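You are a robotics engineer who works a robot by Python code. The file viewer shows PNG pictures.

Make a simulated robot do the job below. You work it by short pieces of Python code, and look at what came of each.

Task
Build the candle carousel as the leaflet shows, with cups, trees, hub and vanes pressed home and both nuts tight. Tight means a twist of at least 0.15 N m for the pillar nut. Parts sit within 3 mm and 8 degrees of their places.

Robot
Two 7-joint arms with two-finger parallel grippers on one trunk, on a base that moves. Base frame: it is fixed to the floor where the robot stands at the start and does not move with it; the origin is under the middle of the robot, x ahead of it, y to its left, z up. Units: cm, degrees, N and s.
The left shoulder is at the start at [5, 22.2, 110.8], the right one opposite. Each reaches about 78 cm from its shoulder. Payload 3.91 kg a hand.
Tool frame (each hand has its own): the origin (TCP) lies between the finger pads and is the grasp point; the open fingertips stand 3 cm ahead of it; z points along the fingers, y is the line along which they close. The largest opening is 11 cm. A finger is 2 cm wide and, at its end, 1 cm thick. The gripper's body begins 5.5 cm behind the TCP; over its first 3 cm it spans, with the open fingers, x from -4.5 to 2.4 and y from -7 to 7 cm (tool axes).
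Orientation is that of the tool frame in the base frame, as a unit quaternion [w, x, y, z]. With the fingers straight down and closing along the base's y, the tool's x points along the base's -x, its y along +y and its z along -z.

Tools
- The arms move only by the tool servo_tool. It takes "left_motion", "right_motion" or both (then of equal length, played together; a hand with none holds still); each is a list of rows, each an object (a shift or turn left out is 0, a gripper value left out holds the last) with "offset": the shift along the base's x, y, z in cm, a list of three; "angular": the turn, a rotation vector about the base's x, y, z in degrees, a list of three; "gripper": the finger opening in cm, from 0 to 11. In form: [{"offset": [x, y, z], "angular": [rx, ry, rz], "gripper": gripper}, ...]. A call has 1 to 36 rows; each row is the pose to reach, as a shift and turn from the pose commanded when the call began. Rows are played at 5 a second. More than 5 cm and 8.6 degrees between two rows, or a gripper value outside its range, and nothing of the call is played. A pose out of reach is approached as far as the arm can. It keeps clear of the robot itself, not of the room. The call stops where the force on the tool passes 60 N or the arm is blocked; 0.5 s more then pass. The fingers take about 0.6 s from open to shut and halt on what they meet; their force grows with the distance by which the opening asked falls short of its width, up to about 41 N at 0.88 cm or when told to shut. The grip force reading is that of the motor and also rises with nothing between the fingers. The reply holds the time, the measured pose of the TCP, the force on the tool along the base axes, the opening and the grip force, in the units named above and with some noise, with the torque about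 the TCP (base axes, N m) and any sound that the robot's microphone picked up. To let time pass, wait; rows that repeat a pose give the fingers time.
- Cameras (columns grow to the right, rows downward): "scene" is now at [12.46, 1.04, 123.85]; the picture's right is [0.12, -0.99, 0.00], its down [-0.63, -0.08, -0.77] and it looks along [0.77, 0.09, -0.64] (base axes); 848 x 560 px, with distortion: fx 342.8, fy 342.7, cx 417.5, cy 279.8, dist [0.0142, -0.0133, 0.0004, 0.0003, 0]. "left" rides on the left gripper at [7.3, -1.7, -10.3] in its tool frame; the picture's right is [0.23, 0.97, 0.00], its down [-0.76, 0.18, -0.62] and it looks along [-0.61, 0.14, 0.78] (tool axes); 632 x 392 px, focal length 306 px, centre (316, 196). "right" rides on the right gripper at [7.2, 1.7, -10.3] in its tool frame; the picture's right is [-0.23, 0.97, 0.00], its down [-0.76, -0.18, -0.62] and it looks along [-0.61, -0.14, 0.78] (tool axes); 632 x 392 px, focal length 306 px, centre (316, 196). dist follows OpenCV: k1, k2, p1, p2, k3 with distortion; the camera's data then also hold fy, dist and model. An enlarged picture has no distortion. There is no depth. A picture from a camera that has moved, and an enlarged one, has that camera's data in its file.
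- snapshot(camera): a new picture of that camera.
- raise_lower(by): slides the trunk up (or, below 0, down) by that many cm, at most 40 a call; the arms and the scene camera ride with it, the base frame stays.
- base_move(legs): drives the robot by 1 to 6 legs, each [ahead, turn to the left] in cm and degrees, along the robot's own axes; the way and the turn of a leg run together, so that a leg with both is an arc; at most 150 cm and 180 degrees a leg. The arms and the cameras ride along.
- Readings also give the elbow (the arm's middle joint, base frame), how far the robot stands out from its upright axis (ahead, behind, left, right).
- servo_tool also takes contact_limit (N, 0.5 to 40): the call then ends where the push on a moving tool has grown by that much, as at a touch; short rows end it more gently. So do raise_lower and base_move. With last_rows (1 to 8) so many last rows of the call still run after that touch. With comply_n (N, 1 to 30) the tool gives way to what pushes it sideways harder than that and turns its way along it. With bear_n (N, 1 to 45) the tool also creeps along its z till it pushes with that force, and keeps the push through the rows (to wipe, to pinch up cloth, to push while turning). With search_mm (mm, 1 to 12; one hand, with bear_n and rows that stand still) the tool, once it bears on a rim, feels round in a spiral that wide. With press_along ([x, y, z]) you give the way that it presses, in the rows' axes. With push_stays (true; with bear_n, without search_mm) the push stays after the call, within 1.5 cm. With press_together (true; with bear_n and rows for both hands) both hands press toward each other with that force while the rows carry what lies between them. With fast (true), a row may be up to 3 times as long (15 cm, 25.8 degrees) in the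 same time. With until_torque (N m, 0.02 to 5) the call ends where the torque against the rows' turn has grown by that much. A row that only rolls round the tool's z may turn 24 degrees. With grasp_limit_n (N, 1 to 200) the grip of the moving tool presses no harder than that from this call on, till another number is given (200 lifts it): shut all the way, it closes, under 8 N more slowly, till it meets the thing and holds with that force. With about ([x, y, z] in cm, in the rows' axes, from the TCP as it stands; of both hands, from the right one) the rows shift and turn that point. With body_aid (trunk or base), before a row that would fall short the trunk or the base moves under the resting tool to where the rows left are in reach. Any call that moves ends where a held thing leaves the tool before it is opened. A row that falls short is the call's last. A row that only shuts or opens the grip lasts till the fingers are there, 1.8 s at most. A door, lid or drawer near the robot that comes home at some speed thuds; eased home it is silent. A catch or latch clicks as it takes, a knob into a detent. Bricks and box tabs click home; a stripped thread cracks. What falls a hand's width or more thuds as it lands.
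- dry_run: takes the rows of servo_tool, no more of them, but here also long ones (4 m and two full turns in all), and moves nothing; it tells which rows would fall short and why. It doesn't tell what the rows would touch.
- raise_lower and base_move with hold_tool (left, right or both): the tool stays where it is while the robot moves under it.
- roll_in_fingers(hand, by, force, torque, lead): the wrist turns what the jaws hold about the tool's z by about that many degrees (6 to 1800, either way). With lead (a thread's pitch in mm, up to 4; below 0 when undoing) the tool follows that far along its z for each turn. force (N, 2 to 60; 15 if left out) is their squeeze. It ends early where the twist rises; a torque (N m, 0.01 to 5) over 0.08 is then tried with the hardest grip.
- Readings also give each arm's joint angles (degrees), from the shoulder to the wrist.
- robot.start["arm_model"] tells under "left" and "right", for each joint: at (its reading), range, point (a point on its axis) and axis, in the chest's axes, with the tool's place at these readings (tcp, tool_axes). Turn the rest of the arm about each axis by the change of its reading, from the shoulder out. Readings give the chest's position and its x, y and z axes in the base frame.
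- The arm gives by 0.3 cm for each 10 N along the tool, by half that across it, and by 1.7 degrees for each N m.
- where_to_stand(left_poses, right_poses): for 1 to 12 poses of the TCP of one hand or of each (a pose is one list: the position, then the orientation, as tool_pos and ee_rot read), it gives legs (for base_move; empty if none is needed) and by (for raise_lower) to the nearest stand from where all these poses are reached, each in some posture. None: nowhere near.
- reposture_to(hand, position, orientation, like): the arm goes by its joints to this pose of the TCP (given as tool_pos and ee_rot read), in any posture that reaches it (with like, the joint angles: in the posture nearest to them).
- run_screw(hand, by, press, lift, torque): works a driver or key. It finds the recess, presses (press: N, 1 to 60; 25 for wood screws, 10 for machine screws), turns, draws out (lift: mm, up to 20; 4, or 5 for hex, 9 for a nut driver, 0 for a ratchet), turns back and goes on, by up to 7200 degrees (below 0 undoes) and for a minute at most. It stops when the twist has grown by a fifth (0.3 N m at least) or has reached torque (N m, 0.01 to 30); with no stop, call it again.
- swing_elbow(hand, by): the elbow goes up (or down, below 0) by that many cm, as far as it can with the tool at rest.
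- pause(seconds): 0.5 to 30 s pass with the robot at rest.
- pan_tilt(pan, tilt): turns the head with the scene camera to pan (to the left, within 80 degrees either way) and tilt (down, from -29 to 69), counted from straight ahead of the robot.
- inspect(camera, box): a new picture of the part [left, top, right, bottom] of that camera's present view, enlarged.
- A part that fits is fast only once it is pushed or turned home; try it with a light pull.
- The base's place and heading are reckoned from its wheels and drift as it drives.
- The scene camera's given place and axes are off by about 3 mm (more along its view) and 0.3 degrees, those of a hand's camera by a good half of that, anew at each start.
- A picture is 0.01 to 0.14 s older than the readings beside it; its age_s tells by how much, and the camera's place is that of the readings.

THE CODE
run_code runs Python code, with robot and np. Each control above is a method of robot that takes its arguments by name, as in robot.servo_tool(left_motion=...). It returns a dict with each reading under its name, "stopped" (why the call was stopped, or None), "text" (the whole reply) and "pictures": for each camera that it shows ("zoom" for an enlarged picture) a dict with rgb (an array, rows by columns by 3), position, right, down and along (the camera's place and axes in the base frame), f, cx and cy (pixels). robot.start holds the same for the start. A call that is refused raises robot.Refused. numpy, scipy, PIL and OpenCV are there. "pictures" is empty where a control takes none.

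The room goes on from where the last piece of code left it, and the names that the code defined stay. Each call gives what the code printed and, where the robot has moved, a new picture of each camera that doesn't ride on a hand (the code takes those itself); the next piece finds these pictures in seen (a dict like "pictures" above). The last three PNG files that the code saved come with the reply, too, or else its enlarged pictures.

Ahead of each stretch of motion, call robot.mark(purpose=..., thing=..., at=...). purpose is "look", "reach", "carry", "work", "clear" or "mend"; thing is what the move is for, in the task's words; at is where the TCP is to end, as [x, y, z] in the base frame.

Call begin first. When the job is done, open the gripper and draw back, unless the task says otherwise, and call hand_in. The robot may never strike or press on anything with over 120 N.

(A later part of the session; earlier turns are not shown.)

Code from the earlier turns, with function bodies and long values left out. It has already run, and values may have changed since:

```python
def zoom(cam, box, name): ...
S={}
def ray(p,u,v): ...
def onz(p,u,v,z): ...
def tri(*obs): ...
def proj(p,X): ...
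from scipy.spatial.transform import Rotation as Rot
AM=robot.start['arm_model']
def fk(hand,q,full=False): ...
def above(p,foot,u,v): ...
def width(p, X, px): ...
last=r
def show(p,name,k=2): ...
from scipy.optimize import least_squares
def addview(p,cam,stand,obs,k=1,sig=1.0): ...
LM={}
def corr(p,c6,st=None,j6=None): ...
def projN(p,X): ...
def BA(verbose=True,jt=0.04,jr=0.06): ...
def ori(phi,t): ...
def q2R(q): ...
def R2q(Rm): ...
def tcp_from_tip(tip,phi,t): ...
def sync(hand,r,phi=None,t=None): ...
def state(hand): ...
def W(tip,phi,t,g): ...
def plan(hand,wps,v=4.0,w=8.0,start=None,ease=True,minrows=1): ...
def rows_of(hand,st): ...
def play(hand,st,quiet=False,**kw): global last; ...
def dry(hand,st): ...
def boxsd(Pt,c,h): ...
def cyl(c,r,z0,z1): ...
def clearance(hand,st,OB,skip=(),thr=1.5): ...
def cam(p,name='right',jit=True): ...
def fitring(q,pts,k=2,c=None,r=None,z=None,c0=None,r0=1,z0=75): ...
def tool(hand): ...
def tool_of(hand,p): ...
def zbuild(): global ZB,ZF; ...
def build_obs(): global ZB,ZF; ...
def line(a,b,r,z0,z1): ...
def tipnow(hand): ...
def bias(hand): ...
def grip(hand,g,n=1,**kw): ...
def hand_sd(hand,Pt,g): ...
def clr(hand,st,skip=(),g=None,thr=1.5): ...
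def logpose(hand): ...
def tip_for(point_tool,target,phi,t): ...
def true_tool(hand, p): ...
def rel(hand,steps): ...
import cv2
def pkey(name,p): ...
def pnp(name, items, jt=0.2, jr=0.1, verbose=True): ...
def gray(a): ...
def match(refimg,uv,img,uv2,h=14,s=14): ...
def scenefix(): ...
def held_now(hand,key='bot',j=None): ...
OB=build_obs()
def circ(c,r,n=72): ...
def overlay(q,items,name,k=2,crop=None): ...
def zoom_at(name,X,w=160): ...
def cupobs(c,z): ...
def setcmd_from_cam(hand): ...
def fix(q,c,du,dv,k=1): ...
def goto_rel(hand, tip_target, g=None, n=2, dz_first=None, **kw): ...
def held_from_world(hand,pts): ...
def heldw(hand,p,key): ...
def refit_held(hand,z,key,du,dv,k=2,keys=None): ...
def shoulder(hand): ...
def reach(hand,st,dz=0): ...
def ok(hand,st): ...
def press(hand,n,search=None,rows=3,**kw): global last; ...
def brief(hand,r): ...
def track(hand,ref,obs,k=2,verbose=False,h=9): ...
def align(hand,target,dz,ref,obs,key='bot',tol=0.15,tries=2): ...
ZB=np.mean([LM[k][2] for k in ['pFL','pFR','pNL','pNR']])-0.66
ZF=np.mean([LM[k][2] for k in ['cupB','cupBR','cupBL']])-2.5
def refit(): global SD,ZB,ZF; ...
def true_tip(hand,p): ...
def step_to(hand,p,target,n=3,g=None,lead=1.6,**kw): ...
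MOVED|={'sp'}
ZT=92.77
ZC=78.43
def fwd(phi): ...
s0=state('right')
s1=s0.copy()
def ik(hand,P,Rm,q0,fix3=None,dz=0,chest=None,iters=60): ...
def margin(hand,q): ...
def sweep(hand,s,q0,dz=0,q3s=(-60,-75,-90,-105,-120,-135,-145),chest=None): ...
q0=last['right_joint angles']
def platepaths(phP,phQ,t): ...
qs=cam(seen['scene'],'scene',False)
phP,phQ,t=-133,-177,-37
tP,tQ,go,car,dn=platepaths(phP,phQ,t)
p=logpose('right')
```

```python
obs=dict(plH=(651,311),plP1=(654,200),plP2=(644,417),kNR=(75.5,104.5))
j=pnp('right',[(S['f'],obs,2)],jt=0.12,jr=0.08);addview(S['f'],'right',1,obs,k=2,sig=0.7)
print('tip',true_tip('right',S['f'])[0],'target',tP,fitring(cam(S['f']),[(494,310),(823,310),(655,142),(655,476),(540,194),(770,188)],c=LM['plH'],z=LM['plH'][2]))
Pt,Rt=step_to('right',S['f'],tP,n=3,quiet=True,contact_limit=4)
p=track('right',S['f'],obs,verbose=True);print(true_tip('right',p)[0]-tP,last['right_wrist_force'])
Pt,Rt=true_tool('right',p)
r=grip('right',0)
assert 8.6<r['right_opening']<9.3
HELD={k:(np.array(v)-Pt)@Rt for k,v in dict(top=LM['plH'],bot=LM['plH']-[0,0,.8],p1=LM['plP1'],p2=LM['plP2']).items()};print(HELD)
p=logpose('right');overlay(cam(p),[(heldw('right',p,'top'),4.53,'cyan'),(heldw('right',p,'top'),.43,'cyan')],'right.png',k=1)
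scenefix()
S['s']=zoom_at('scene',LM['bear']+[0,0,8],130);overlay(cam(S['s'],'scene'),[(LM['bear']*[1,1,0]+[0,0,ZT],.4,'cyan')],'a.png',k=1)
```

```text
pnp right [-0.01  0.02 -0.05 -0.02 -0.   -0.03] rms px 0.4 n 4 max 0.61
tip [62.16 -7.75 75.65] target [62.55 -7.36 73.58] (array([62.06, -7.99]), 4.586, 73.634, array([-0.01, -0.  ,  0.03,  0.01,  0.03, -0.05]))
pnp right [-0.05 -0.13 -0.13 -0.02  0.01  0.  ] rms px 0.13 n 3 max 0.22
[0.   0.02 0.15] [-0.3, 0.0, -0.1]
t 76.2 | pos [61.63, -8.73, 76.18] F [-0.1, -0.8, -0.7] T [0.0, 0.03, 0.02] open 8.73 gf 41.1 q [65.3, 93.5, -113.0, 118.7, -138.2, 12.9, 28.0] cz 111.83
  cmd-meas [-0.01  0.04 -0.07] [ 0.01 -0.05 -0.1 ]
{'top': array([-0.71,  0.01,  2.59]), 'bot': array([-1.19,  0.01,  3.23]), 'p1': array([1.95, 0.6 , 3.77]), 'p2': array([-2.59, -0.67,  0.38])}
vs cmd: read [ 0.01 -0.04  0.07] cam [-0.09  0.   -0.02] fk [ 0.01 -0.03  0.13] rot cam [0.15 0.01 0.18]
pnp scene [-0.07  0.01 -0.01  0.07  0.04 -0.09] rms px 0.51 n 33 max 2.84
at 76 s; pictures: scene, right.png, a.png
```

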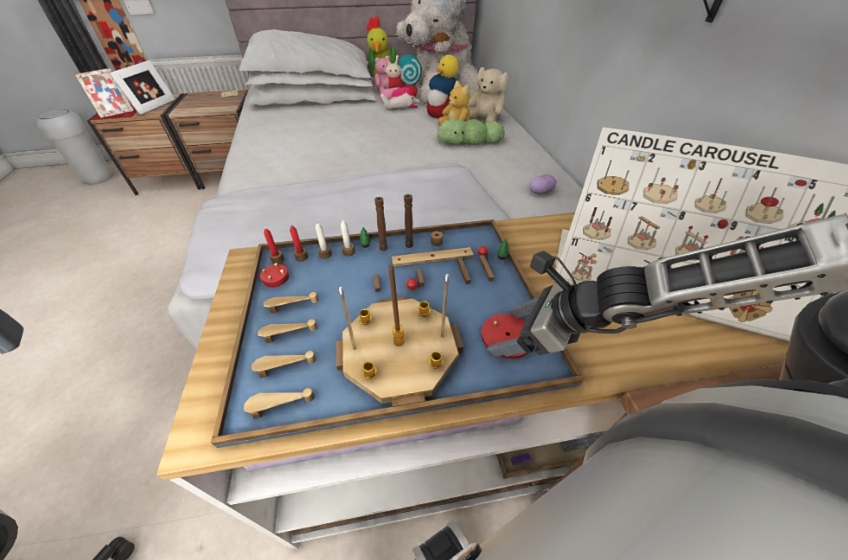

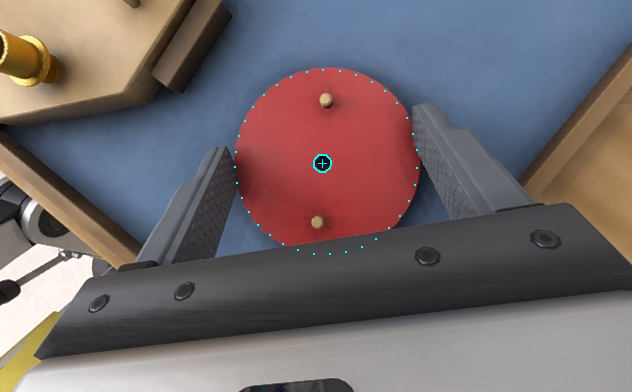

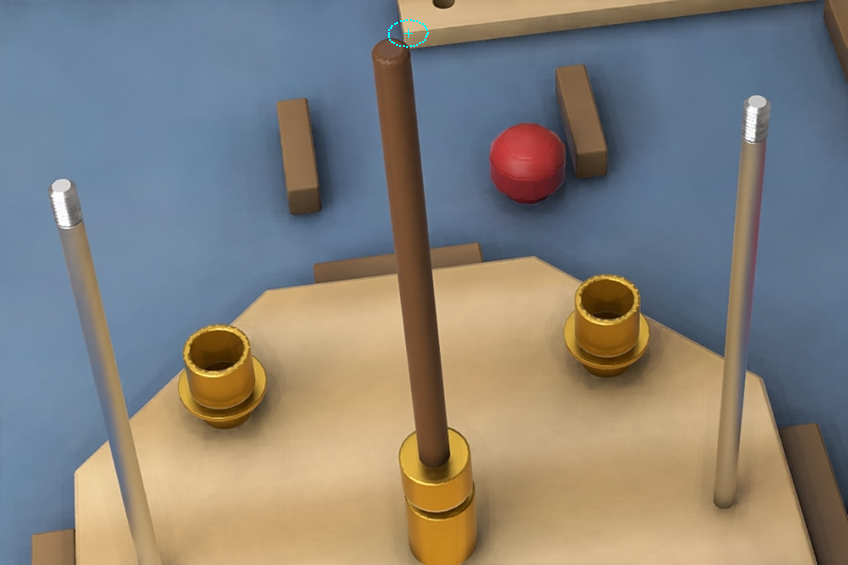

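```python
MOVED|={'plH','plP1','plP2','bear'};del OB['plate']
spt=onz(cam(S['s'],'scene'),391,50,ZT);print('spindle top',spt,spt-LM['bear'])
OB['spin']=np.vstack([cyl(LM['bear']+(spt-LM['bear'])*k*[1,1,0],.4,ZB+(ZT-ZB)*k-.3,ZB+(ZT-ZB)*k) for k in np.linspace(.1,1,30)]+[cyl(LM['bear'],.92,ZB,ZC)])
hov=tip_for(HELD['bot'],spt+[0,0,0.9],phQ,t)
robot.mark(purpose="carry",thing="red plate onto the spindle",at=tcp_from_tip(hov-[0,0,15.2],phQ,t).tolist())
s0=state('right')
st=plan('right',[W(s0[:3]+[0.6,0,3],phP,t,0),W([69.5,-4.5,86],phP*.7+phQ*.3,t,0),W([68,4,95],phP*.2+phQ*.8,t,0),W(hov,phQ,t,0)],v=3.5)
print(len(st),clr('right',st,g=8.8,thr=2),reach('right',st).min())
def heldpath(st,key): return np.array([tcp_from_tip(s[:3],s[3],s[4])+ori(s[3],s[4])@HELD[key] for s in st])
hp=heldpath(st,'bot');print(np.c_[hp,np.hypot(*(hp[:,:2]-LM['rodR'][:2]).T),np.hypot(*(hp[:,:2]-spt[:2]).T)])
ok('right',st)
r=play('right',st);p=logpose('right');S['f']=p;show(p,'right.png')
z=zoom_at('right',heldw('right',p,'top'),100);S['g']=z
overlay(cam(z),[(heldw('right',z,'top'),.43,'cyan'),(spt,.4,'yellow')],'a.png',k=1)
S['s']=zoom_at('scene',spt,130);show(S['s'],'b.png',1)
```

```text
spindle top [60.92 11.75 92.77] [-0.45  0.37 15.75]
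13 {} 25.8
[[62.57 -7.92 74.72 11.82 19.75]
 [63.76 -7.78 77.67 11.79 19.74]
 [65.76 -7.18 80.13 11.68 19.55]
 [67.77 -6.27 82.47 11.67 19.28]
 [68.87 -5.   85.14 11.23 18.55]
 [68.72 -3.41 87.88  9.91 17.06]
 [68.42 -1.55 90.41  8.41 15.27]
 [67.99  0.63 92.64  6.82 13.19]
 [67.35  3.3  94.06  5.38 10.62]
 [66.04  6.13 94.09  4.62  7.6 ]
 [64.04  8.58 94.    5.12  4.45]
 [61.82 10.86 93.79  6.98  1.27]
 [60.92 11.75 93.67  7.95  0.  ]]
t 79.1 | pos [59.96, 11.59, 96.94] F [-1.4, 0.8, 0.2] T [0.0, -0.02, 0.01] open 8.73 gf 40.6 q [87.1, 46.9, -87.4, 136.0, -127.1, 100.9, 102.1] cz 112.42
  cmd-meas [-0.03  0.04  0.03] [-0.17 -0.07 -0.36]
vs cmd: read [ 0.03 -0.04 -0.03] cam [-0.13 -0.11 -0.1 ] fk [-0.01 -0.08  0.11] rot cam [ 0.13 -0.13  0.16]
at 79 s; pictures: scene, right.png, a.png, b.png
```

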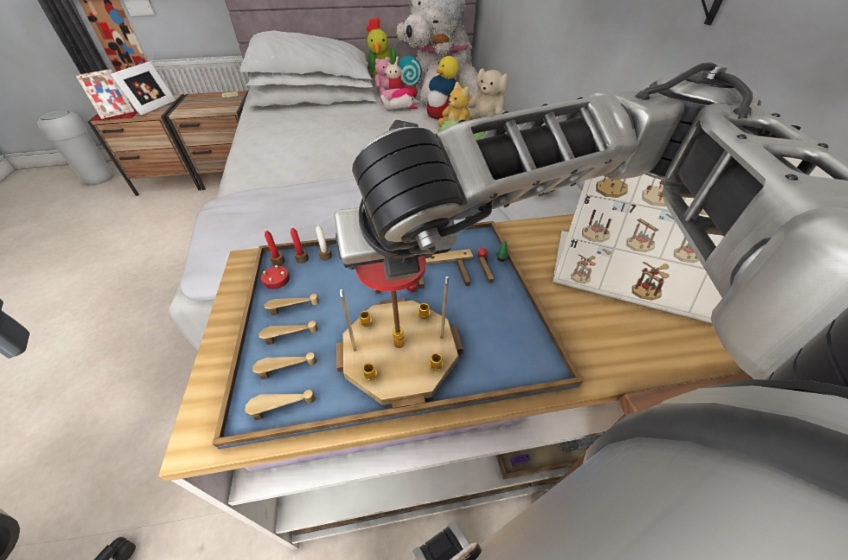

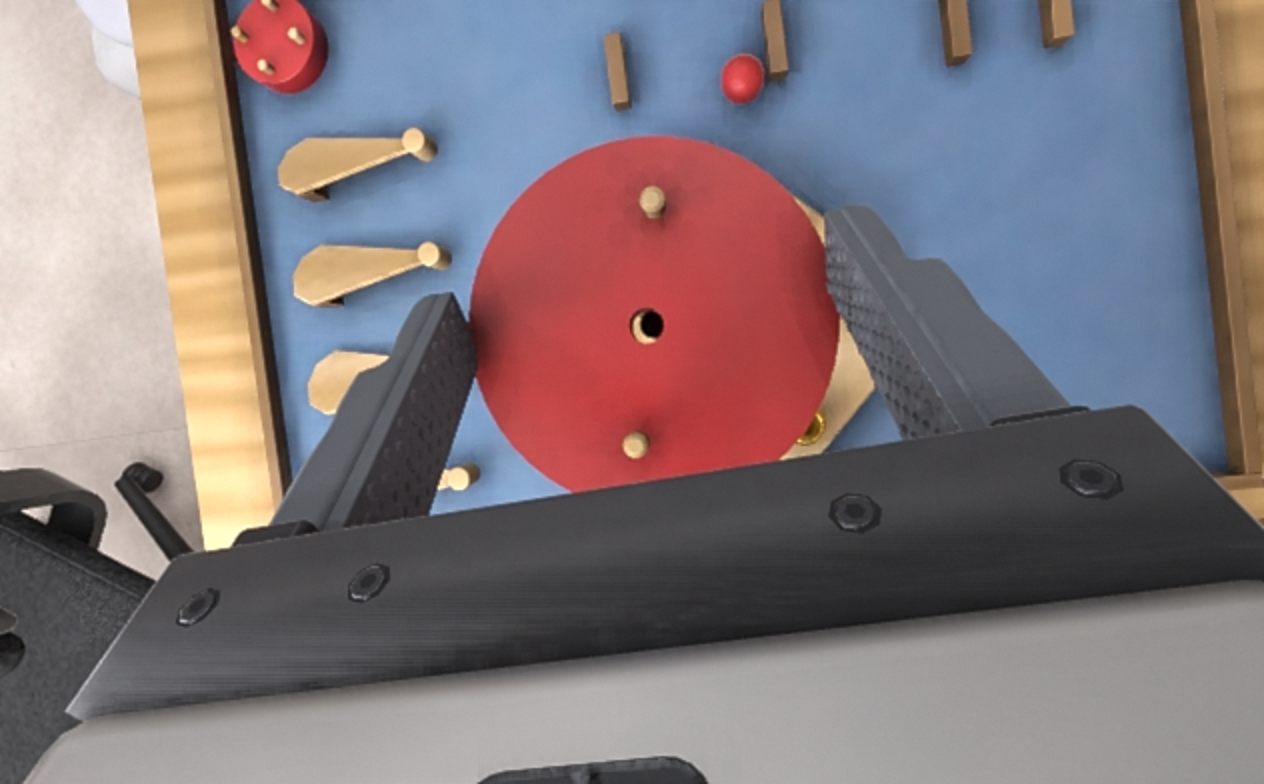

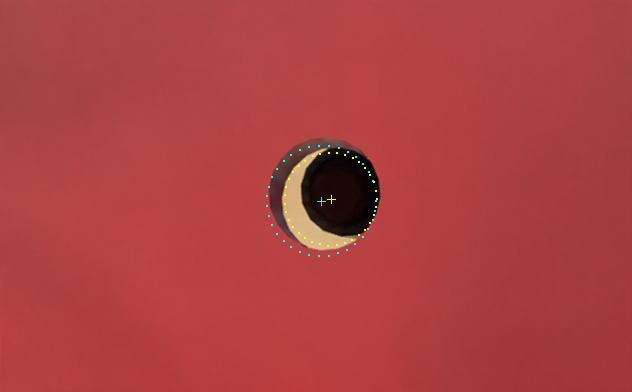

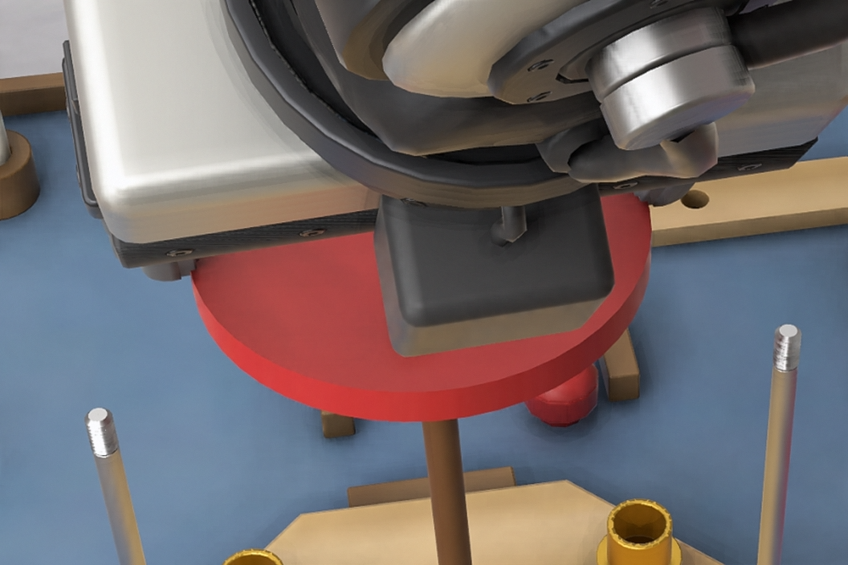

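```python
q=cam(S['g']);h=heldw('right',S['g'],'top')
hole=onz(q,324,194.5,h[2]);s_=fitring(q,[(301,192),(306,170),(326,150),(312,222),(335,236),(357,236)],k=1,r=.39,z=ZT-.1,c0=spt);print(hole,s_)
d=s_[0]-hole[:2];print(d,heldw('right',S['g'],'bot')[2]-ZT)
st=rel('right',[[d[0],d[1],-z] for z in (0.3,0.7,1.1,1.5,2.0,2.6)])
r=play('right',st,contact_limit=3)
z=zoom_at('right',heldw('right',robot.snapshot(camera='right')['pictures']['right'],'top'),100);show(z,'a.png',1)
```

```text
[60.85 11.63 94.37] (array([60.99, 11.64]), 0.39, 92.67, array([-0.  ,  0.  ,  0.01, -0.  ,  0.  ,  0.01]))
[0.14 0.01] 0.8042968162882431
t 80.7 | pos [60.02, 11.74, 94.3] F [-0.2, 0.4, 0.2] T [0.02, -0.01, -0.01] open 8.73 gf 40.5 q [83.7, 46.8, -90.1, 135.2, -132.3, 98.8, 102.7] cz 112.42
  cmd-meas [ 0.05 -0.1   0.07] [-0.24 -0.07 -0.14]
at 81 s; pictures: scene, a.png
```

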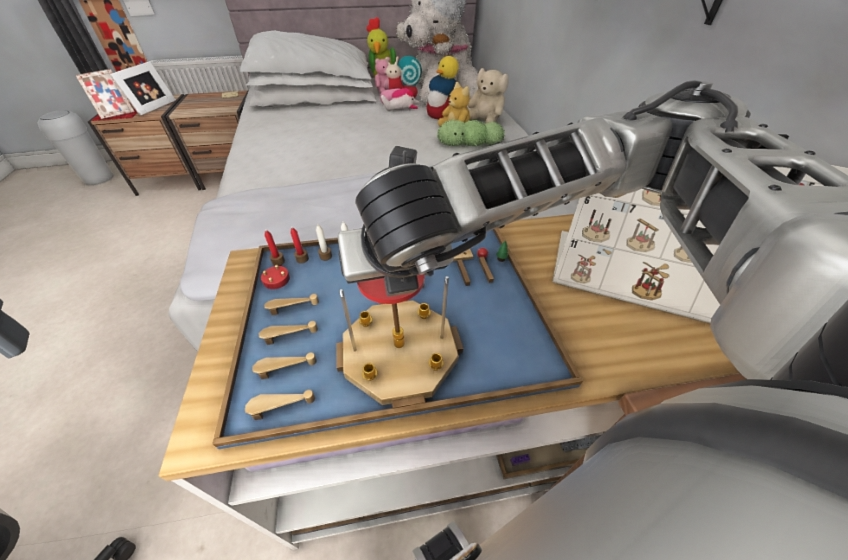

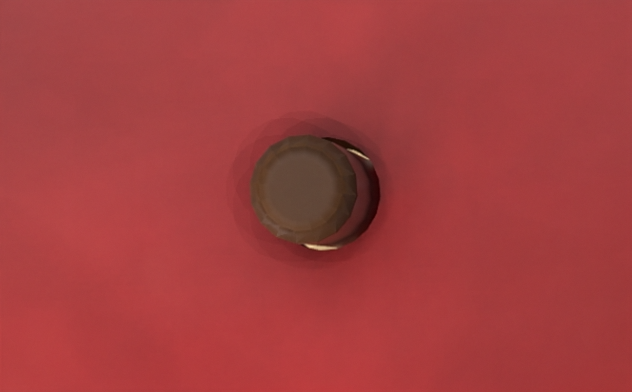

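```python
obs=dict(nut1=(742,78),v4=(414,142),v3=(429,254),v1=(457,479),h4=(262,66),h3=(293,36),h1=(236,33))
j=pnp('right',[(S['f'],obs,2)],jt=0.12,jr=0.08)
refit_held('right',S['g'],'top',2.5,-6.5,k=1)
p=track('right',S['f'],obs,verbose=True);b=heldw('right',p,'bot');print(b)
d=np.array([*LM['bear'][:2],ZC])-b;print(d)
zs=list(np.arange(1,-d[2]-1.0,1.0))+[-d[2]-.7,-d[2]-.3,-d[2],-d[2]+.25,-d[2]+.45]
st=rel('right',[[d[0]*min(1,z/4),d[1]*min(1,z/4),-z] for z in zs])
print(clr('right',st,g=8.8,thr=1.5))
r=play('right',st,contact_limit=4)
p=logpose('right');print(heldw('right',p,'bot'));S['f2']=p;show(p,'right.png')
```

```text
pnp right [-0.07  0.08  0.09  0.07 -0.01 -0.01] rms px 0.45 n 7 max 0.94
held shift [0.04 0.03 0.03]
pnp right [ 0.08 -0.02 -0.01  0.   -0.02 -0.04] rms px 0.13 n 4 max 0.24
[61.01 11.83 91.16]
[  0.36  -0.45 -12.73]
{('spin', 'cam'): (0.96, 15.0), ('rodR', 'finger'): (1.12, 3.0), ('rodL', 'finger'): (1.28, 15.0), ('spin', 'body'): (1.4, 6.7)}
t 86.7 | pos [60.57, 11.11, 82.01] F [0.3, 0.0, 0.6] T [-0.01, -0.02, -0.02] open 8.73 gf 41.3 q [70.0, 45.8, -102.0, 126.9, -153.6, 87.8, 107.2] cz 111.8
  >> ["stopped in row 15 (right hand): the force on the tool changed by as much as was asked; the commanded pose now lies on the row's line, as far along as the tool got"]
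vs cmd: read [0. 0. 0.] cam [-0.34  0.13 -0.09] fk [-0.08  0.18 -0.14] rot cam [-0.12 -0.06  0.  ]
[61.26 11.36 78.62]
at 87 s; pictures: scene, right.png
```

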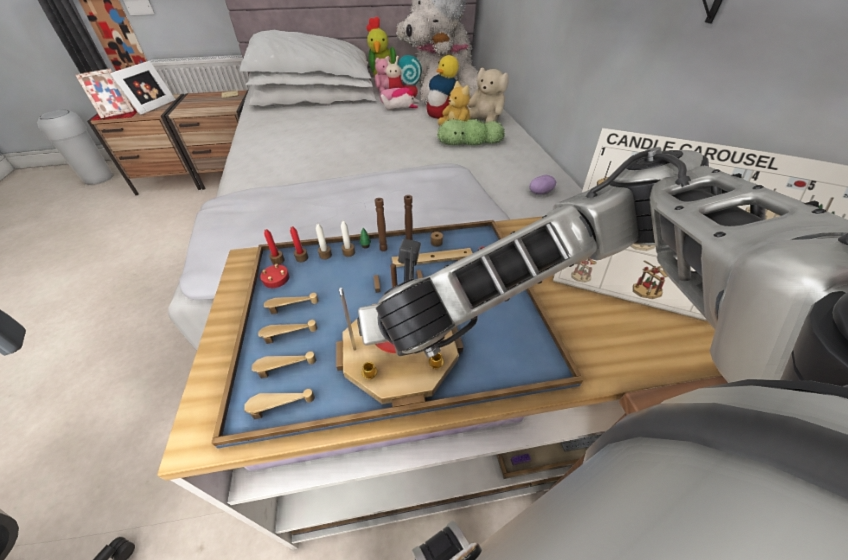

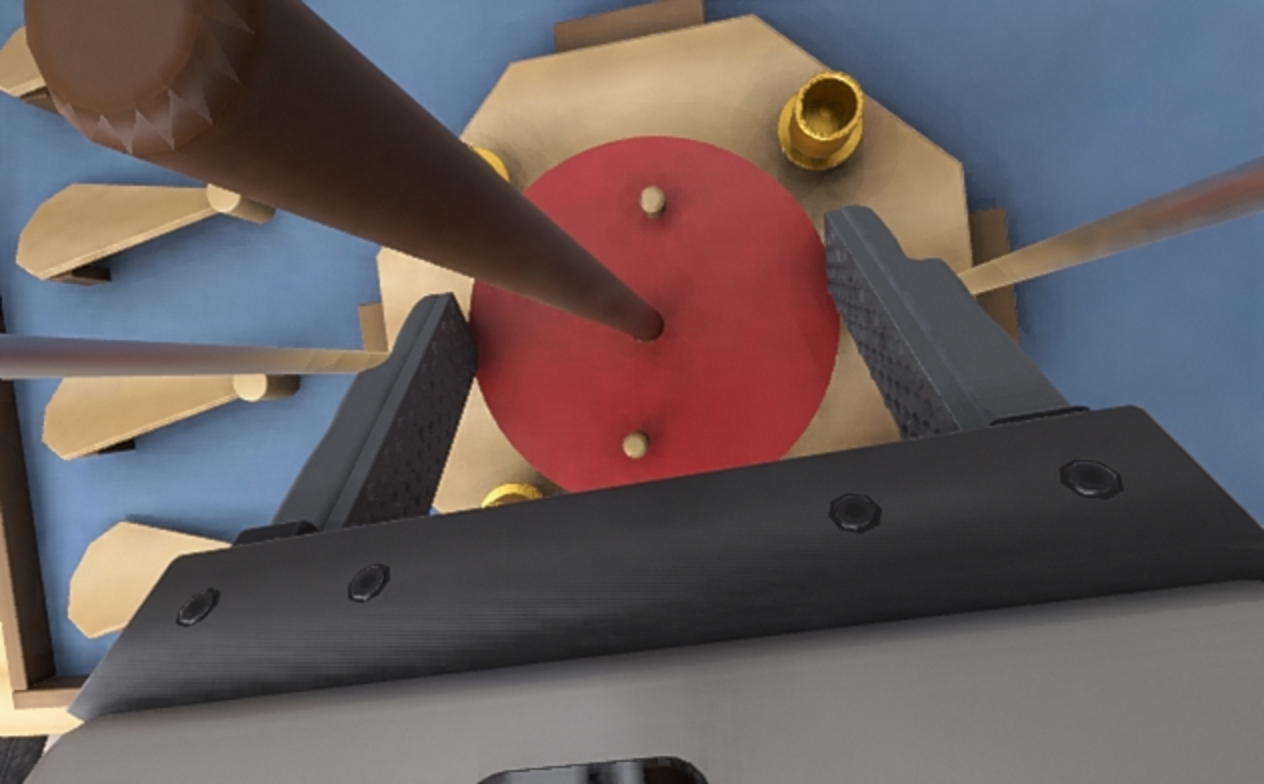

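```python
q=cam(S['h3b']);Pt,Rt=true_tool('right',S['h3b'])
for u,v in [(735,92),(771,82),(840,78),(868,115),(899,218),(965,222),(1020,350),(1150,618),(280,187),(243,193),(195,210),(138,365),(72,395),(2,580)]:
    o,d=ray(q,u/2,v/2);o=(o-Pt)@Rt;d=d@Rt;print((u,v),o+d*(1.0-o[0])/d[0])
scenefix()
S['s']=zoom_at('scene',LM['tree1']-[0,0,1],80);show(S['s'],'a.png',1)
print(LM['tree1'],LM['pilL'],LM['c4'],S['s']['f'])
```

```text
(735, 92) [1.   2.14 3.21]
(771, 82) [1.   2.47 3.26]
(840, 78) [1.   3.04 3.05]
(868, 115) [1.   3.15 2.26]
(899, 218) [1.   3.08 0.53]
(965, 222) [1.   3.52 0.29]
(1020, 350) [ 1.    3.5  -1.41]
(1150, 618) [ 1.    3.54 -3.99]
(280, 187) [ 1.   -2.11  3.24]
(243, 193) [ 1.   -2.47  3.28]
(195, 210) [ 1.   -2.93  3.14]
(138, 365) [ 1.   -3.    0.58]
(72, 395) [ 1.   -3.51  0.32]
(2, 580) [ 1.   -3.52 -1.9 ]
pnp scene [-0.07 -0.01 -0.03  0.07  0.02 -0.07] rms px 0.16 n 23 max 0.39
[90.18 17.82 78.14] [88.76 13.75 85.88] [88.58 21.68 81.52] 3640.5
at 87 s; pictures: a.png
```

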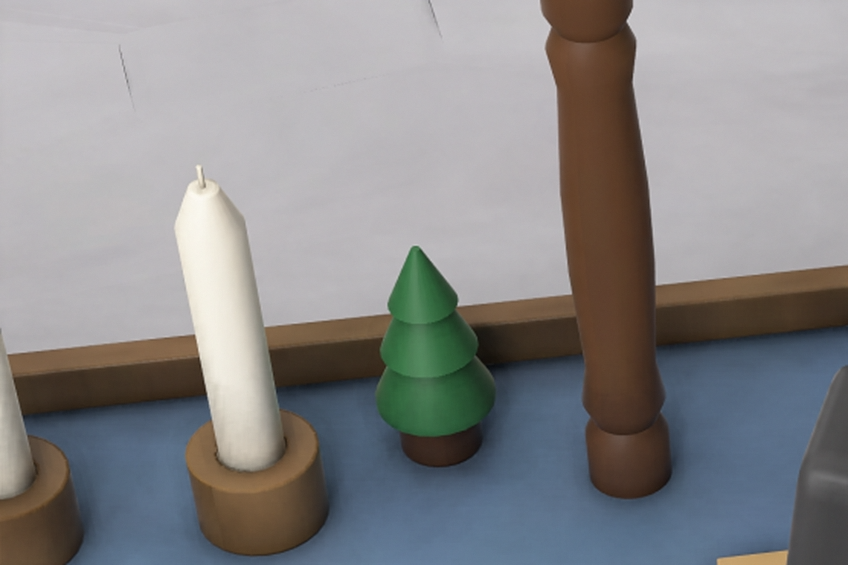

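```python
def hand_sd(hand,Pt,g):
    sy=1 if hand=='right' else -1
    out={}
    A=Pt.copy();A[:,1]=np.abs(A[:,1])
    out['finger']=np.minimum(boxsd(A,np.array([0,g/2+.55,1.55]),np.array([1.05,.55,1.55])),boxsd(A,np.array([0,g/2+.78,-2.45]),np.array([1.1,.78,3.05])))
    out['body']=np.minimum(boxsd(Pt,np.array([0,0,-8.2]),np.array([2.6,7,2.7])),boxsd(Pt,np.array([-3,0,-8.2]),np.array([1.5,2.0,2.7])))
    d=np.stack([np.hypot(Pt[:,0],Pt[:,1])-4.6,np.abs(Pt[:,2]+17)-7],-1);out['wrist']=np.linalg.norm(np.maximum(d,0),axis=-1)+np.minimum(d.max(-1),0)
    Rc=np.array([[-.23*sy,.97,0],[-.76,-.18*sy,-.62],[-.61,-.14*sy,.78]])
    out['cam']=boxsd((Pt-np.array([7.3,1.7*sy,-10.3]))@Rc.T,np.array([0,0,-1.5]),np.array([1.8,1.8,1.8]))
    return out
def treeobs(c,z): return np.vstack([cyl(c,.85,z,z+1.1),cyl(c,1.27,z+1.15,z+1.5),cyl(c,1.03,z+2.2,z+2.7),cyl(c,.73,z+3.3,z+3.8),cyl(c,.15,z+4.5,z+5.3)])
OB['tree1']=treeobs(LM['tree1'],ZF);OB['tree2']=treeobs(LM['tree2'],ZF)
for n in ['pilL','pilR']: OB[n]=cyl(LM[n],.93,ZF,LM[n][2])
for n in ['nut1','nut2']: OB[n]=cyl(LM[n],1.17,ZF,ZF+2.3)
OB['spin']=np.vstack([cyl(LM['bear'],.4+.55*k,ZB+(ZT-ZB)*k-.3,ZB+(ZT-ZB)*k) for k in np.linspace(.1,1,30)])
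OB['plate']=cyl(LM['bear'],4.55,ZC,ZC+.8)
OB['rimR']=np.array([[x,-14.95+(x-73.7)*0.085-d,ZF+1.1] for x in np.arange(52,96,.4) for d in (0,.4,.8)])
OB['rimB']=np.array([[95.43-(y+13.07)*0.087+d,y,ZF+1.1] for y in np.arange(-14,42,.4) for d in (0,.4,.8)])
print(robot.where_to_stand(right_poses=[list(tcp_from_tip([90.2,17.8,73.7],-90,0))+R2q(ori(-90,0))])['text'])
s0=state('right');s1=s0.copy();s1[5]=9.8
t=-22;phT=-270
tT=np.array([*LM['tree2'][:2],ZF+0.85])+0.25*fwd(phT)
st=plan('right',[W(s0[:3]+[-2.6,-.4,3.6],-177,-35,9.8),W([56.3,8.5,84.5],-180,-22,5),W([56.6,1,84.5],-190,-13,3.6),W([65,-7,84],-215,-12,3.6),W([78,-11,82],-250,-18,3.6),W(tT+[0,0.8,5.2],phT,t,3.6)],start=s1)
print(len(st),clr('right',np.vstack([[s1],st,[W(tT,phT,t,3.6)]]),thr=1.6),reach('right',st))
tN=np.array([*(LM['bear'][:2]+2.9*np.array([-1,0.1])),ZC+.8+.85])
print(clr('right',np.array([W(tN+[0,0,2],-184,t,2.5),W(tN,-184,t,2.5)]),thr=2.5))
r=robot.dry_run(right_motion=rows_of('right',np.vstack([st,[W(tT,phT,t,3.6)]])));print(r['text'])
```

```text
legs: [[0.0, 60.0]]
by: -10.0
16 {('plate', 'finger'): (0.21, 0.0), ('rimR', 'finger'): (0.34, 17.0), ('tree2', 'finger'): (0.53, 17.0), ('rodR', 'finger'): (0.58, 0.0), ('rodL', 'finger'): (0.91, 0.0), ('spin', 'body'): (1.26, 0.0), ('nut2', 'finger'): (1.27, 17.0), ('rodR', 'body'): (1.42, 0.0)} [28.  25.5 24.8 24.7 24.3 24.8 27.4 30.6 33.7 36.9 40.1 43.3 46.5 49.6
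 52.8 54.1]
{('plate', 'finger'): (0.36, 1.0), ('spin', 'finger'): (1.5, 0.0), ('spin', 'cam'): (1.63, 1.0)}
every row is in reach
at 87 s; pictures: scene
```

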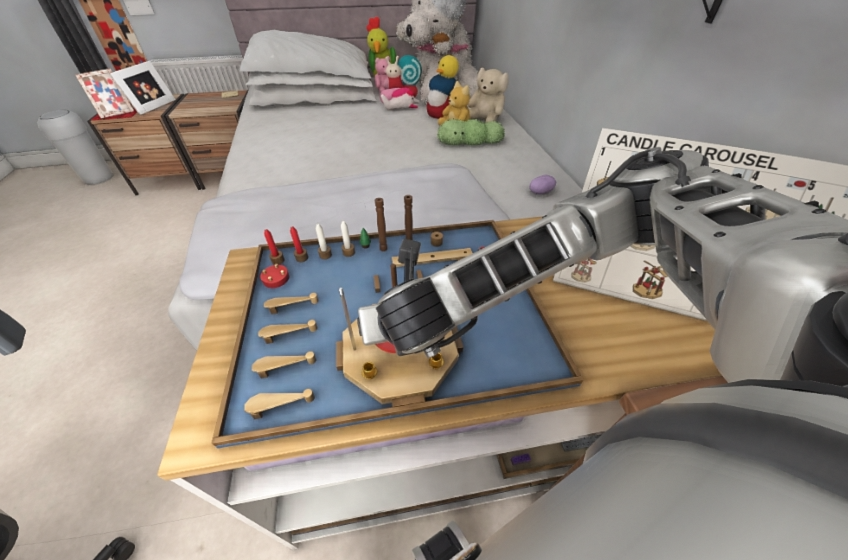

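```python
tT=np.array([*LM['tree2'][:2],ZF+0.8])+0.1*fwd(phT)
robot.mark(purpose="clear",thing="red plate",at=tcp_from_tip(st[1][:3],-177,-35).tolist())
r=grip('right',9.7,quiet=True)
S['f3']=robot.snapshot(camera='right')['pictures']['right']
robot.mark(purpose="reach",thing="first tree",at=tcp_from_tip(tT,phT,t).tolist())
r=play('right',st);p=logpose('right');S['f']=p
overlay(cam(p),[(LM['tree2'],.1,'cyan'),(LM['tree2']*[1,1,0]+[0,0,ZF+1.3],1.27,'cyan')],'right.png')
scenefix()
S['s']=zoom_at('scene',LM['bear']+[0,0,6],130);show(S['s'],'a.png',1)
```

```text
t 91.0 | pos [83.0, -10.64, 81.65] F [-0.4, 0.0, -0.1] T [-0.04, 0.04, 0.0] open 3.62 gf 0.0 q [74.5, 46.1, -87.4, 53.7, -112.9, 88.0, 121.1] cz 111.75
  cmd-meas [ 0.19 -0.22  0.01] [ 0.2  -0.17  0.46]
vs cmd: read [-0.19  0.22 -0.01] cam [-0.16  0.35 -0.17] fk [-0.    0.12 -0.05] rot cam [-0.29  0.29 -0.51]
pnp scene [-0.04  0.01  0.01  0.04  0.05 -0.07] rms px 0.24 n 29 max 0.76
at 91 s; pictures: scene, right.png, a.png
```

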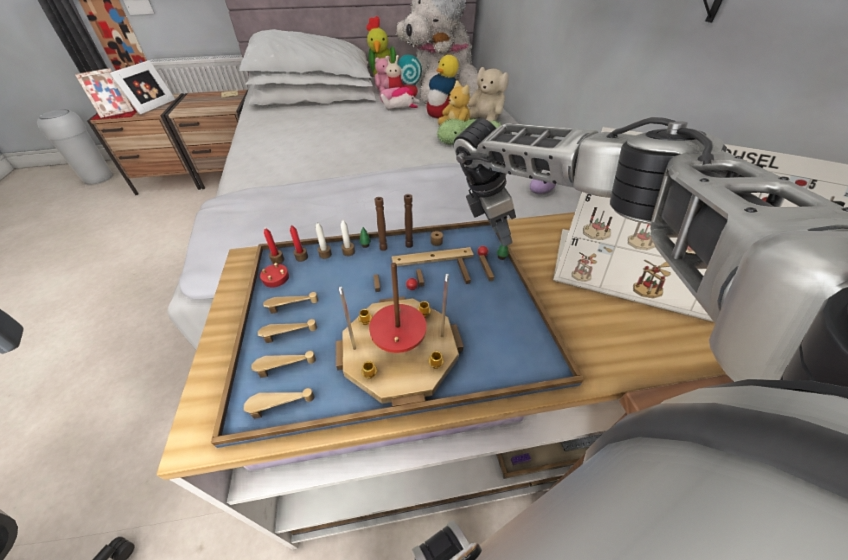

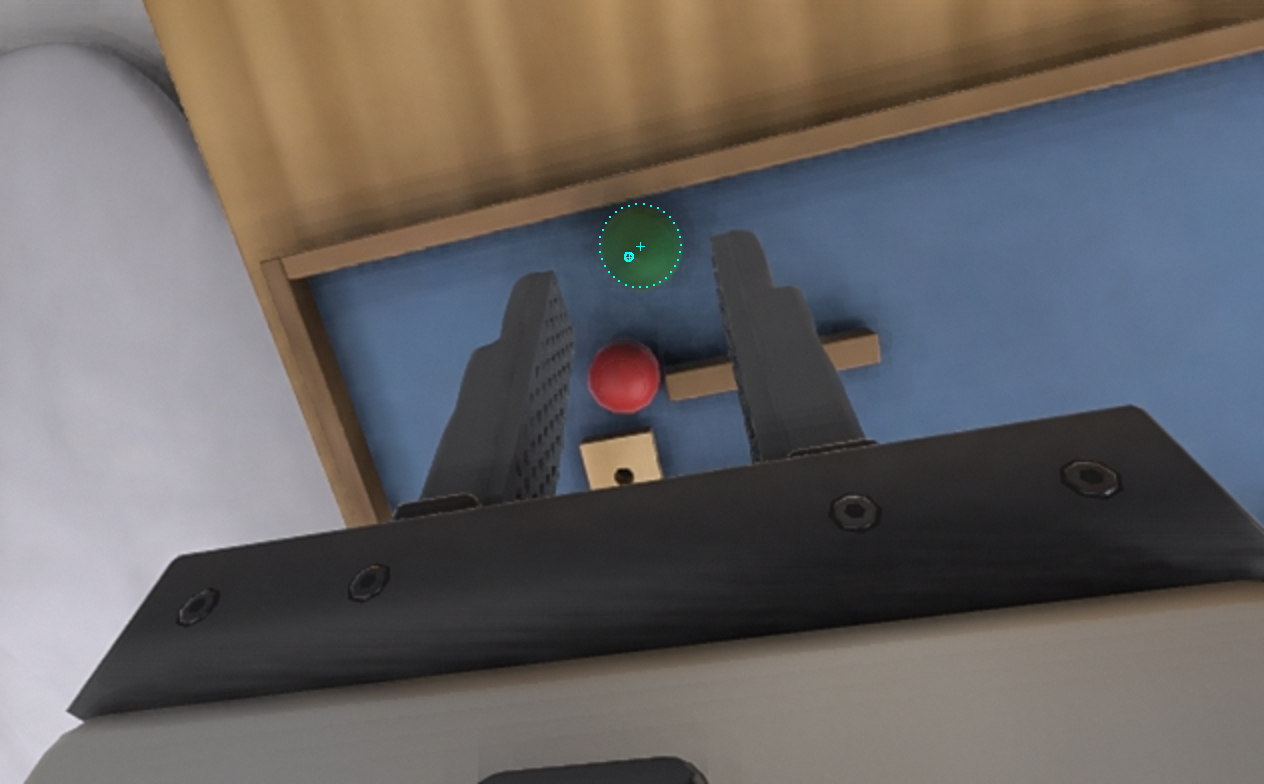

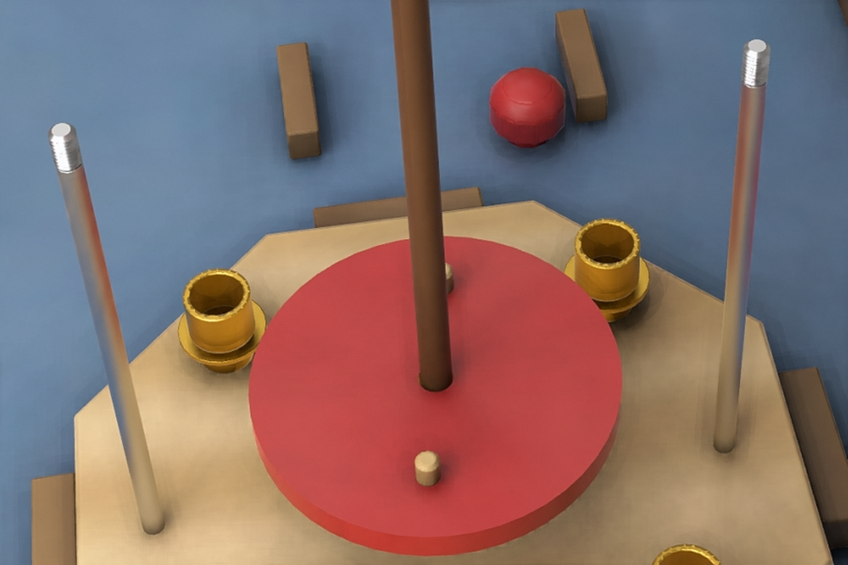

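```python
qs=cam(S['s'],'scene');hole=onz(qs,435.5,378,ZC+.8);pegN=onz(qs,427,459,ZC+.8+.65);print(hole,pegN,np.linalg.norm((pegN-hole)[:2]))
LM['t2r']=LM['tree2']*[1,1,0]+[0,0,ZF+1.3]
obs=dict(nut2=(624,377),bR=(624,476),t2r=(642,247))
j=pnp('right',[(S['f'],obs,2)],jt=0.12,jr=0.08)
c=onz(cam(S['f']),321,123.5,ZF+1.3);print(c,true_tip('right',S['f'])[0])
tT=np.array([*c[:2],ZF+0.8])+0.1*fwd(phT)
Pt,Rt=step_to('right',S['f'],tT,n=4,lead=1.5,quiet=True)
print(last['right_wrist_force'],tipnow('right')[0]-tT)
r=grip('right',0)
assert 2.0<r['right_opening']<2.7
HELD={k:(np.array(v)-Pt)@Rt for k,v in dict(top=[*c[:2],ZF+5.3],rim=[*c[:2],ZF+1.3],bot=[*c[:2],ZF]).items()};print(HELD)
MOVED|={'tree2'};del OB['tree2']
S['g0']=zoom_at('right',c,110)
s0=state('right');phN=-184
hov=tip_for(HELD['bot'],pegN+[0,0,0.9],phN,t)
robot.mark(purpose="carry",thing="first tree to the plate's near peg",at=tcp_from_tip(hov-[0,0,1.5],phN,t).tolist())
st=plan('right',[W(s0[:3]+[-0.5,0.4,4],phT,t,0),W([76,-10,81.5],-245,-18,0),W([64,-7,84],-212,-12,0),W([56.6,1,85],-190,-13,0),W([56.3,8.5,84],-184,-19,0),W(hov,phN,t,0)])
print(len(st),clr('right',st,g=2.4,thr=1.6),reach('right',st).min());ok('right',st)
r=play('right',st);p=logpose('right');S['f']=p;show(p,'right.png')
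z=zoom_at('right',heldw('right',p,'rim'),110);S['g']=z
overlay(cam(z),[(heldw('right',z,'top'),.1,'cyan'),(heldw('right',z,'rim'),1.27,'cyan')],'a.png',k=1)
```

```text
[61.44 11.4  79.23] [58.58 11.7  79.88] 2.8778898293625
pnp right [ 0.04 -0.01  0.08  0.01 -0.01  0.02] rms px 0.46 n 3 max 0.63
[ 83.26 -12.53  74.13] [ 83.14 -11.66  78.8 ]
[0.2, 0.1, -0.5] [-0.07 -0.   -0.02]
t 92.6 | pos [83.12, -11.7, 76.49] F [-0.8, 0.6, -0.6] T [-0.01, -0.01, 0.03] open 2.4 gf 40.9 q [69.1, 42.9, -87.8, 46.2, -113.3, 80.9, 119.1] cz 111.75
  cmd-meas [ 0.2  -0.14  0.01] [ 0.37 -0.02  0.35]
{'top': array([ 1.61,  0.03, -1.2 ]), 'rim': array([0.1, 0. , 2.5]), 'bot': array([-0.4, -0. ,  3.7])}
16 {('spin', 'finger'): (1.29, 15.0)} 23.9
t 96.3 | pos [57.49, 11.89, 84.3] F [-0.3, -0.7, -0.2] T [0.01, 0.01, -0.01] open 2.4 gf 41.1 q [73.7, 43.5, -93.9, 127.0, -129.6, 92.7, 109.5] cz 111.55
  cmd-meas [ 0.07 -0.21  0.06] [ 0.04  0.26 -0.01]
vs cmd: read [-0.07  0.21 -0.06] cam [-0.3   0.24 -0.09] fk [-0.03  0.11 -0.01] rot cam [-0.11 -0.37 -0.02]
at 96 s; pictures: scene, right.png, a.png
```

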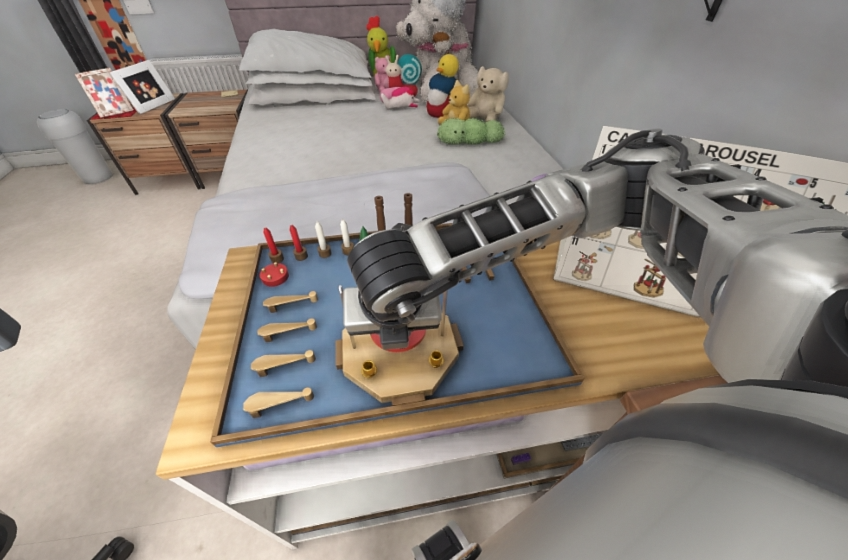

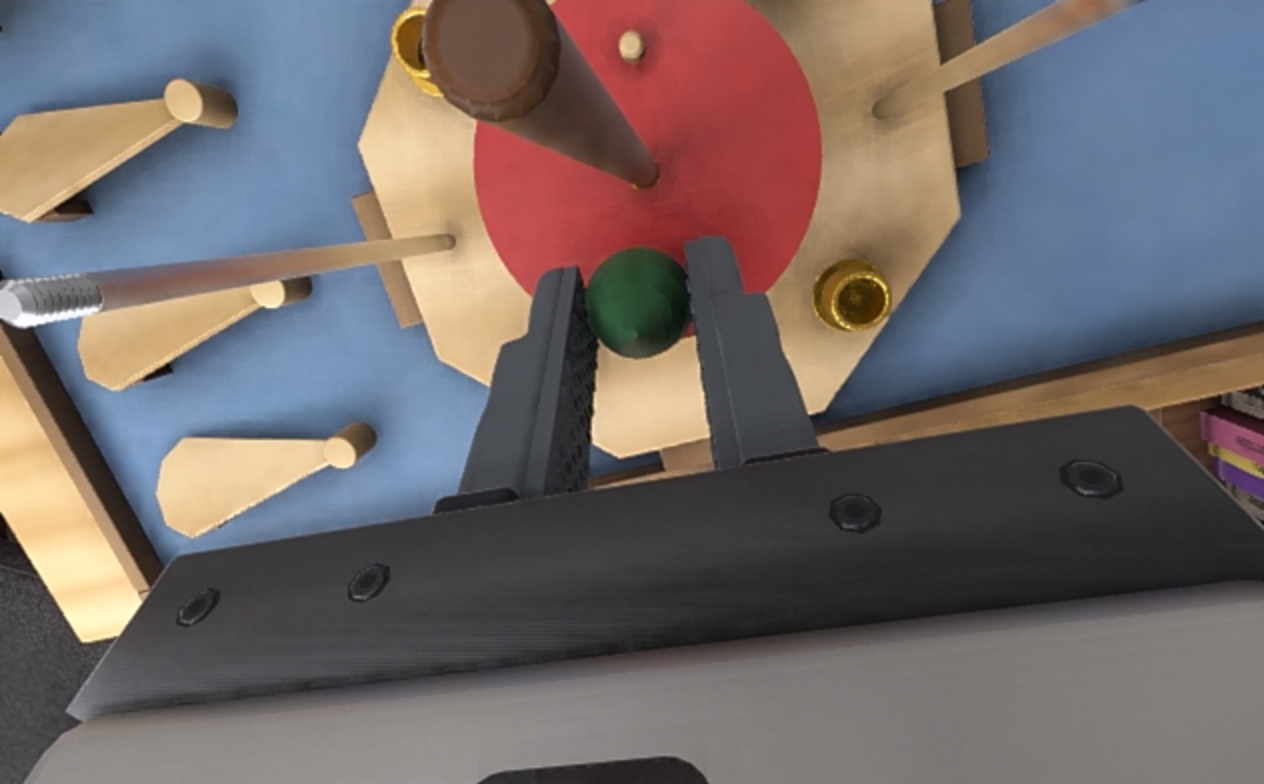

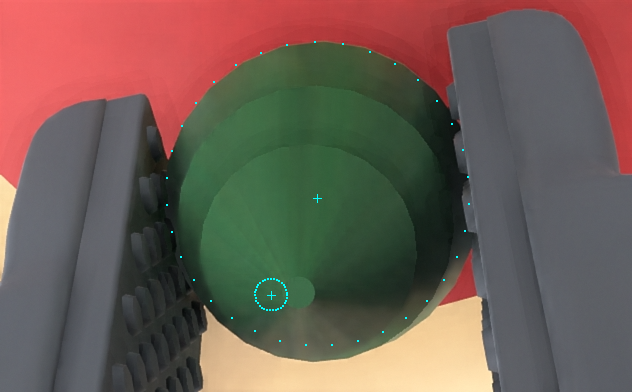

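```python
obs=dict(kNR=(858.5,299),v1=(340,453),v3=(183,101),rodL=(8,301))
j=pnp('right',[(S['f'],obs,2)],jt=0.12,jr=0.08)
q=cam(S['f']);pF=onz(q,631/2,46/2,ZC+1.45);h2=onz(q,643.5/2,173/2,ZC+.8);print('far peg',pF,'hole',h2,'near by symmetry',2*h2-pF,pegN)
LM['pegF']=pF;obs['pegF']=(631,46)
refit_held('right',S['g'],'rim',2.5,1.5,k=1,keys=['rim']);refit_held('right',S['g'],'top',27,-2.5,k=1,keys=['top'])
HELD['bot']=HELD['rim']-(HELD['top']-HELD['rim'])*1.3/4
print({k:heldw('right',S['f'],k)-pegN for k in HELD})
```

```text
pnp right [-0.04 -0.13  0.09  0.05 -0.12 -0.05] rms px 0.54 n 4 max 1.24
far peg [64.18 11.02 79.88] hole [61.29 11.31 79.23] near by symmetry [58.39 11.6  78.58] [58.58 11.7  79.88]
held shift [-0.02  0.02 -0.01]
held shift [-0.02  0.17 -0.01]
{'top': array([-0.31, -0.07,  6.2 ]), 'rim': array([-0.29,  0.09,  2.2 ]), 'bot': array([-0.29,  0.15,  0.9 ])}
at 96 s; pictures: none, as the robot has not moved
```

```python
z=robot.inspect(camera='right',box=[215,0,435,190])['pictures']['zoom'];S['g2']=z
def edgefit(q,c,r,z,score,rng=10,n=90,freer=False,excl=None):
    # fits a level circle to the edge where score (an image) falls going outward
    img=cv2.GaussianBlur(score.astype(np.float32),(0,0),0.8);c=np.array([c[0],c[1],z],float)
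    for it in range(3):
        a=np.linspace(0,2*np.pi,n,endpoint=False);dirs=np.stack([np.cos(a),np.sin(a),0*a],1)
        p0=projN(q,c+r*dirs);p1=projN(q,c+(r+.05)*dirs);nr=(p1-p0)/np.linalg.norm(p1-p0,axis=1)[:,None];pts=[];st_=[]
        ks=np.arange(-rng,rng+.01,.25)
        for pp,nn in zip(p0,nr):
            xy=pp+ks[:,None]*nn-0.5
            if xy.min()<1 or xy[:,0].max()>img.shape[1]-2 or xy[:,1].max()>img.shape[0]-2: continue
            v=cv2.remap(img,xy[:,0].astype(np.float32)[None],xy[:,1].astype(np.float32)[None],cv2.INTER_LINEAR)[0];g=-np.gradient(v);i=g.argmax()
            if 1<i<len(ks)-2: pts.append(xy[i]+.5);st_.append(g[i])
        pts=np.array(pts);st_=np.array(st_);pts=pts[st_>0.35*np.percentile(st_,80)]
        Wp=np.array([onz(q,u,v,z)[:2] for u,v in pts])
        f=lambda x:np.hypot(*(Wp-x[:2]).T)-(x[2] if freer else r)
        s=least_squares(f,[c[0],c[1],r],loss='cauchy',f_scale=0.015);c[:2]=s.x[:2]
        if freer: r=s.x[2]
    inl=np.abs(s.fun)<0.04
    print('edgefit',c,'r %.3f'%r,'inliers',inl.sum(),'of',n,'rms %.3f'%np.sqrt((s.fun[inl]**2).mean()))
    return c,r
def red(p): a=p['rgb'].astype(np.float32);return (a[...,0]-a[...,1])
def green(p): a=p['rgb'].astype(np.float32);return (a[...,1]-a[...,0])
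q=cam(z);pc,pr=edgefit(q,LM['bear'],4.55,ZC+.8,red(z),rng=12,freer=True)
overlay(q,[(pc,pr,'cyan'),(pc,.44,'cyan'),(pF,.2,'cyan')],'a.png',k=2)
```

```text
edgefit [61.29 11.3  79.23] r 4.659 inliers 41 of 90 rms 0.007
at 96 s; pictures: a.png
```

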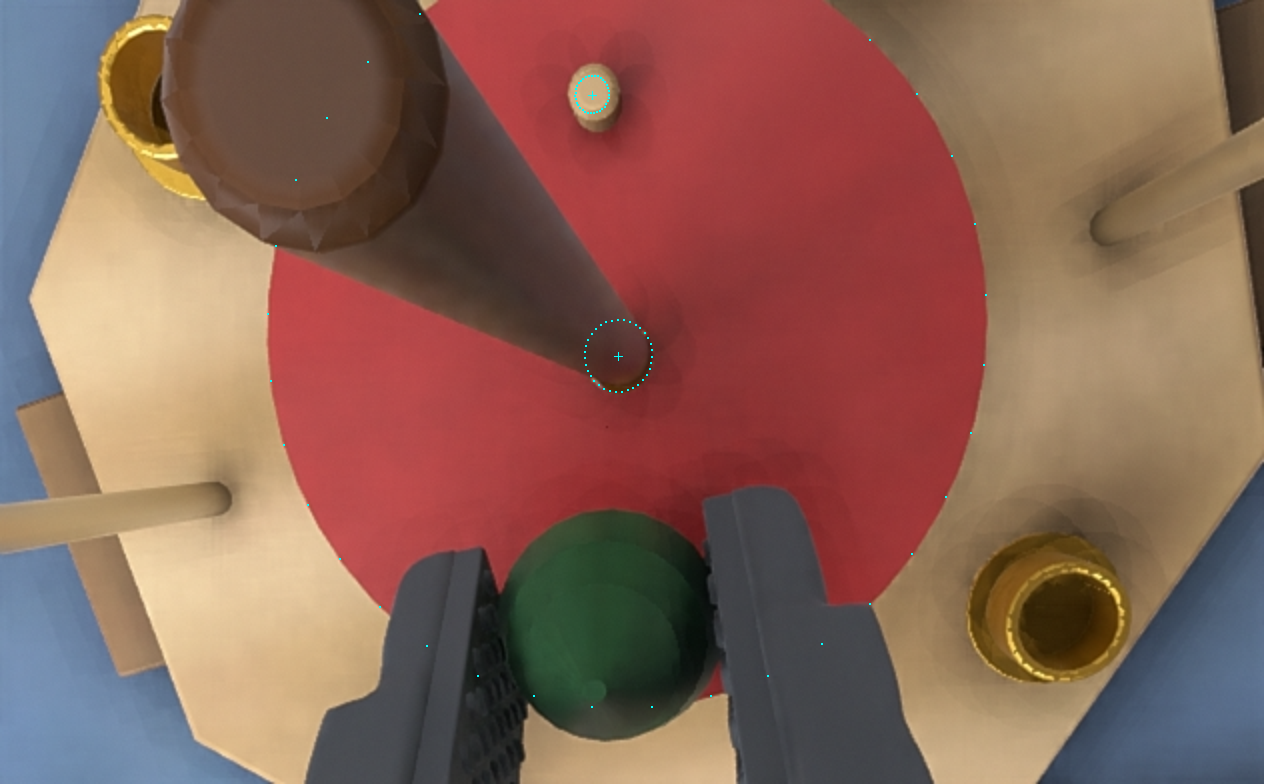

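```python
ZP=79.48
pc,pr=edgefit(q,LM['bear'],4.58,ZP,red(z),rng=12,freer=True)
pF=onz(q,593/2,92/2,ZP+.65);pegN2=np.array([*(2*pc-pF)[:2],ZP+.65]);print(pF,pegN2,onz(qs,427,459,ZP+.65))
LM['pegF']=onz(cam(S['f']),631/2,46/2,ZP+.65)
align('right',pegN2,0.3,S['f'],obs)
r=press('right',18,search=3)
p=track('right',S['f'],{k:v for k,v in obs.items() if k!='pegF'},verbose=True);print('off',heldw('right',p,'bot')-pegN2)
z=robot.inspect(camera='right',box=[215,0,435,190])['pictures']['zoom'];show(z,'a.png',2)
```

```text
edgefit [61.28 11.29 79.48] r 4.589 inliers 42 of 90 rms 0.009
[64.15 11.   80.13] [58.41 11.58 80.13] [58.4  11.7  80.13]
 asked [ 0.11 -0.27 -0.36] got [ 0.13 -0.27 -0.37] by reading [ 0.16 -0.37 -0.28]
aligned: off [0.02 0.   0.29] F [0.5, 0.3, -0.4]
t 100.3 | pos [56.99, 11.78, 82.12] F [-1.6, -0.5, 3.4] T [-0.03, 0.07, -0.02] open 2.4 gf 41.1 q [70.7, 42.1, -96.5, 126.6, -136.1, 92.9, 111.8] cz 111.53
  >> ['the right tool went since the first touch: [-0.61, 0.18, -0.64]', 'heard: snap', 'stopped in row 3 (right hand): it sank and bears again, or is held from two sides; the commanded pose is now the measured one']
track: only 2
off [-0.32  0.3  -1.5 ]
at 100 s; pictures: scene, a.png
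```

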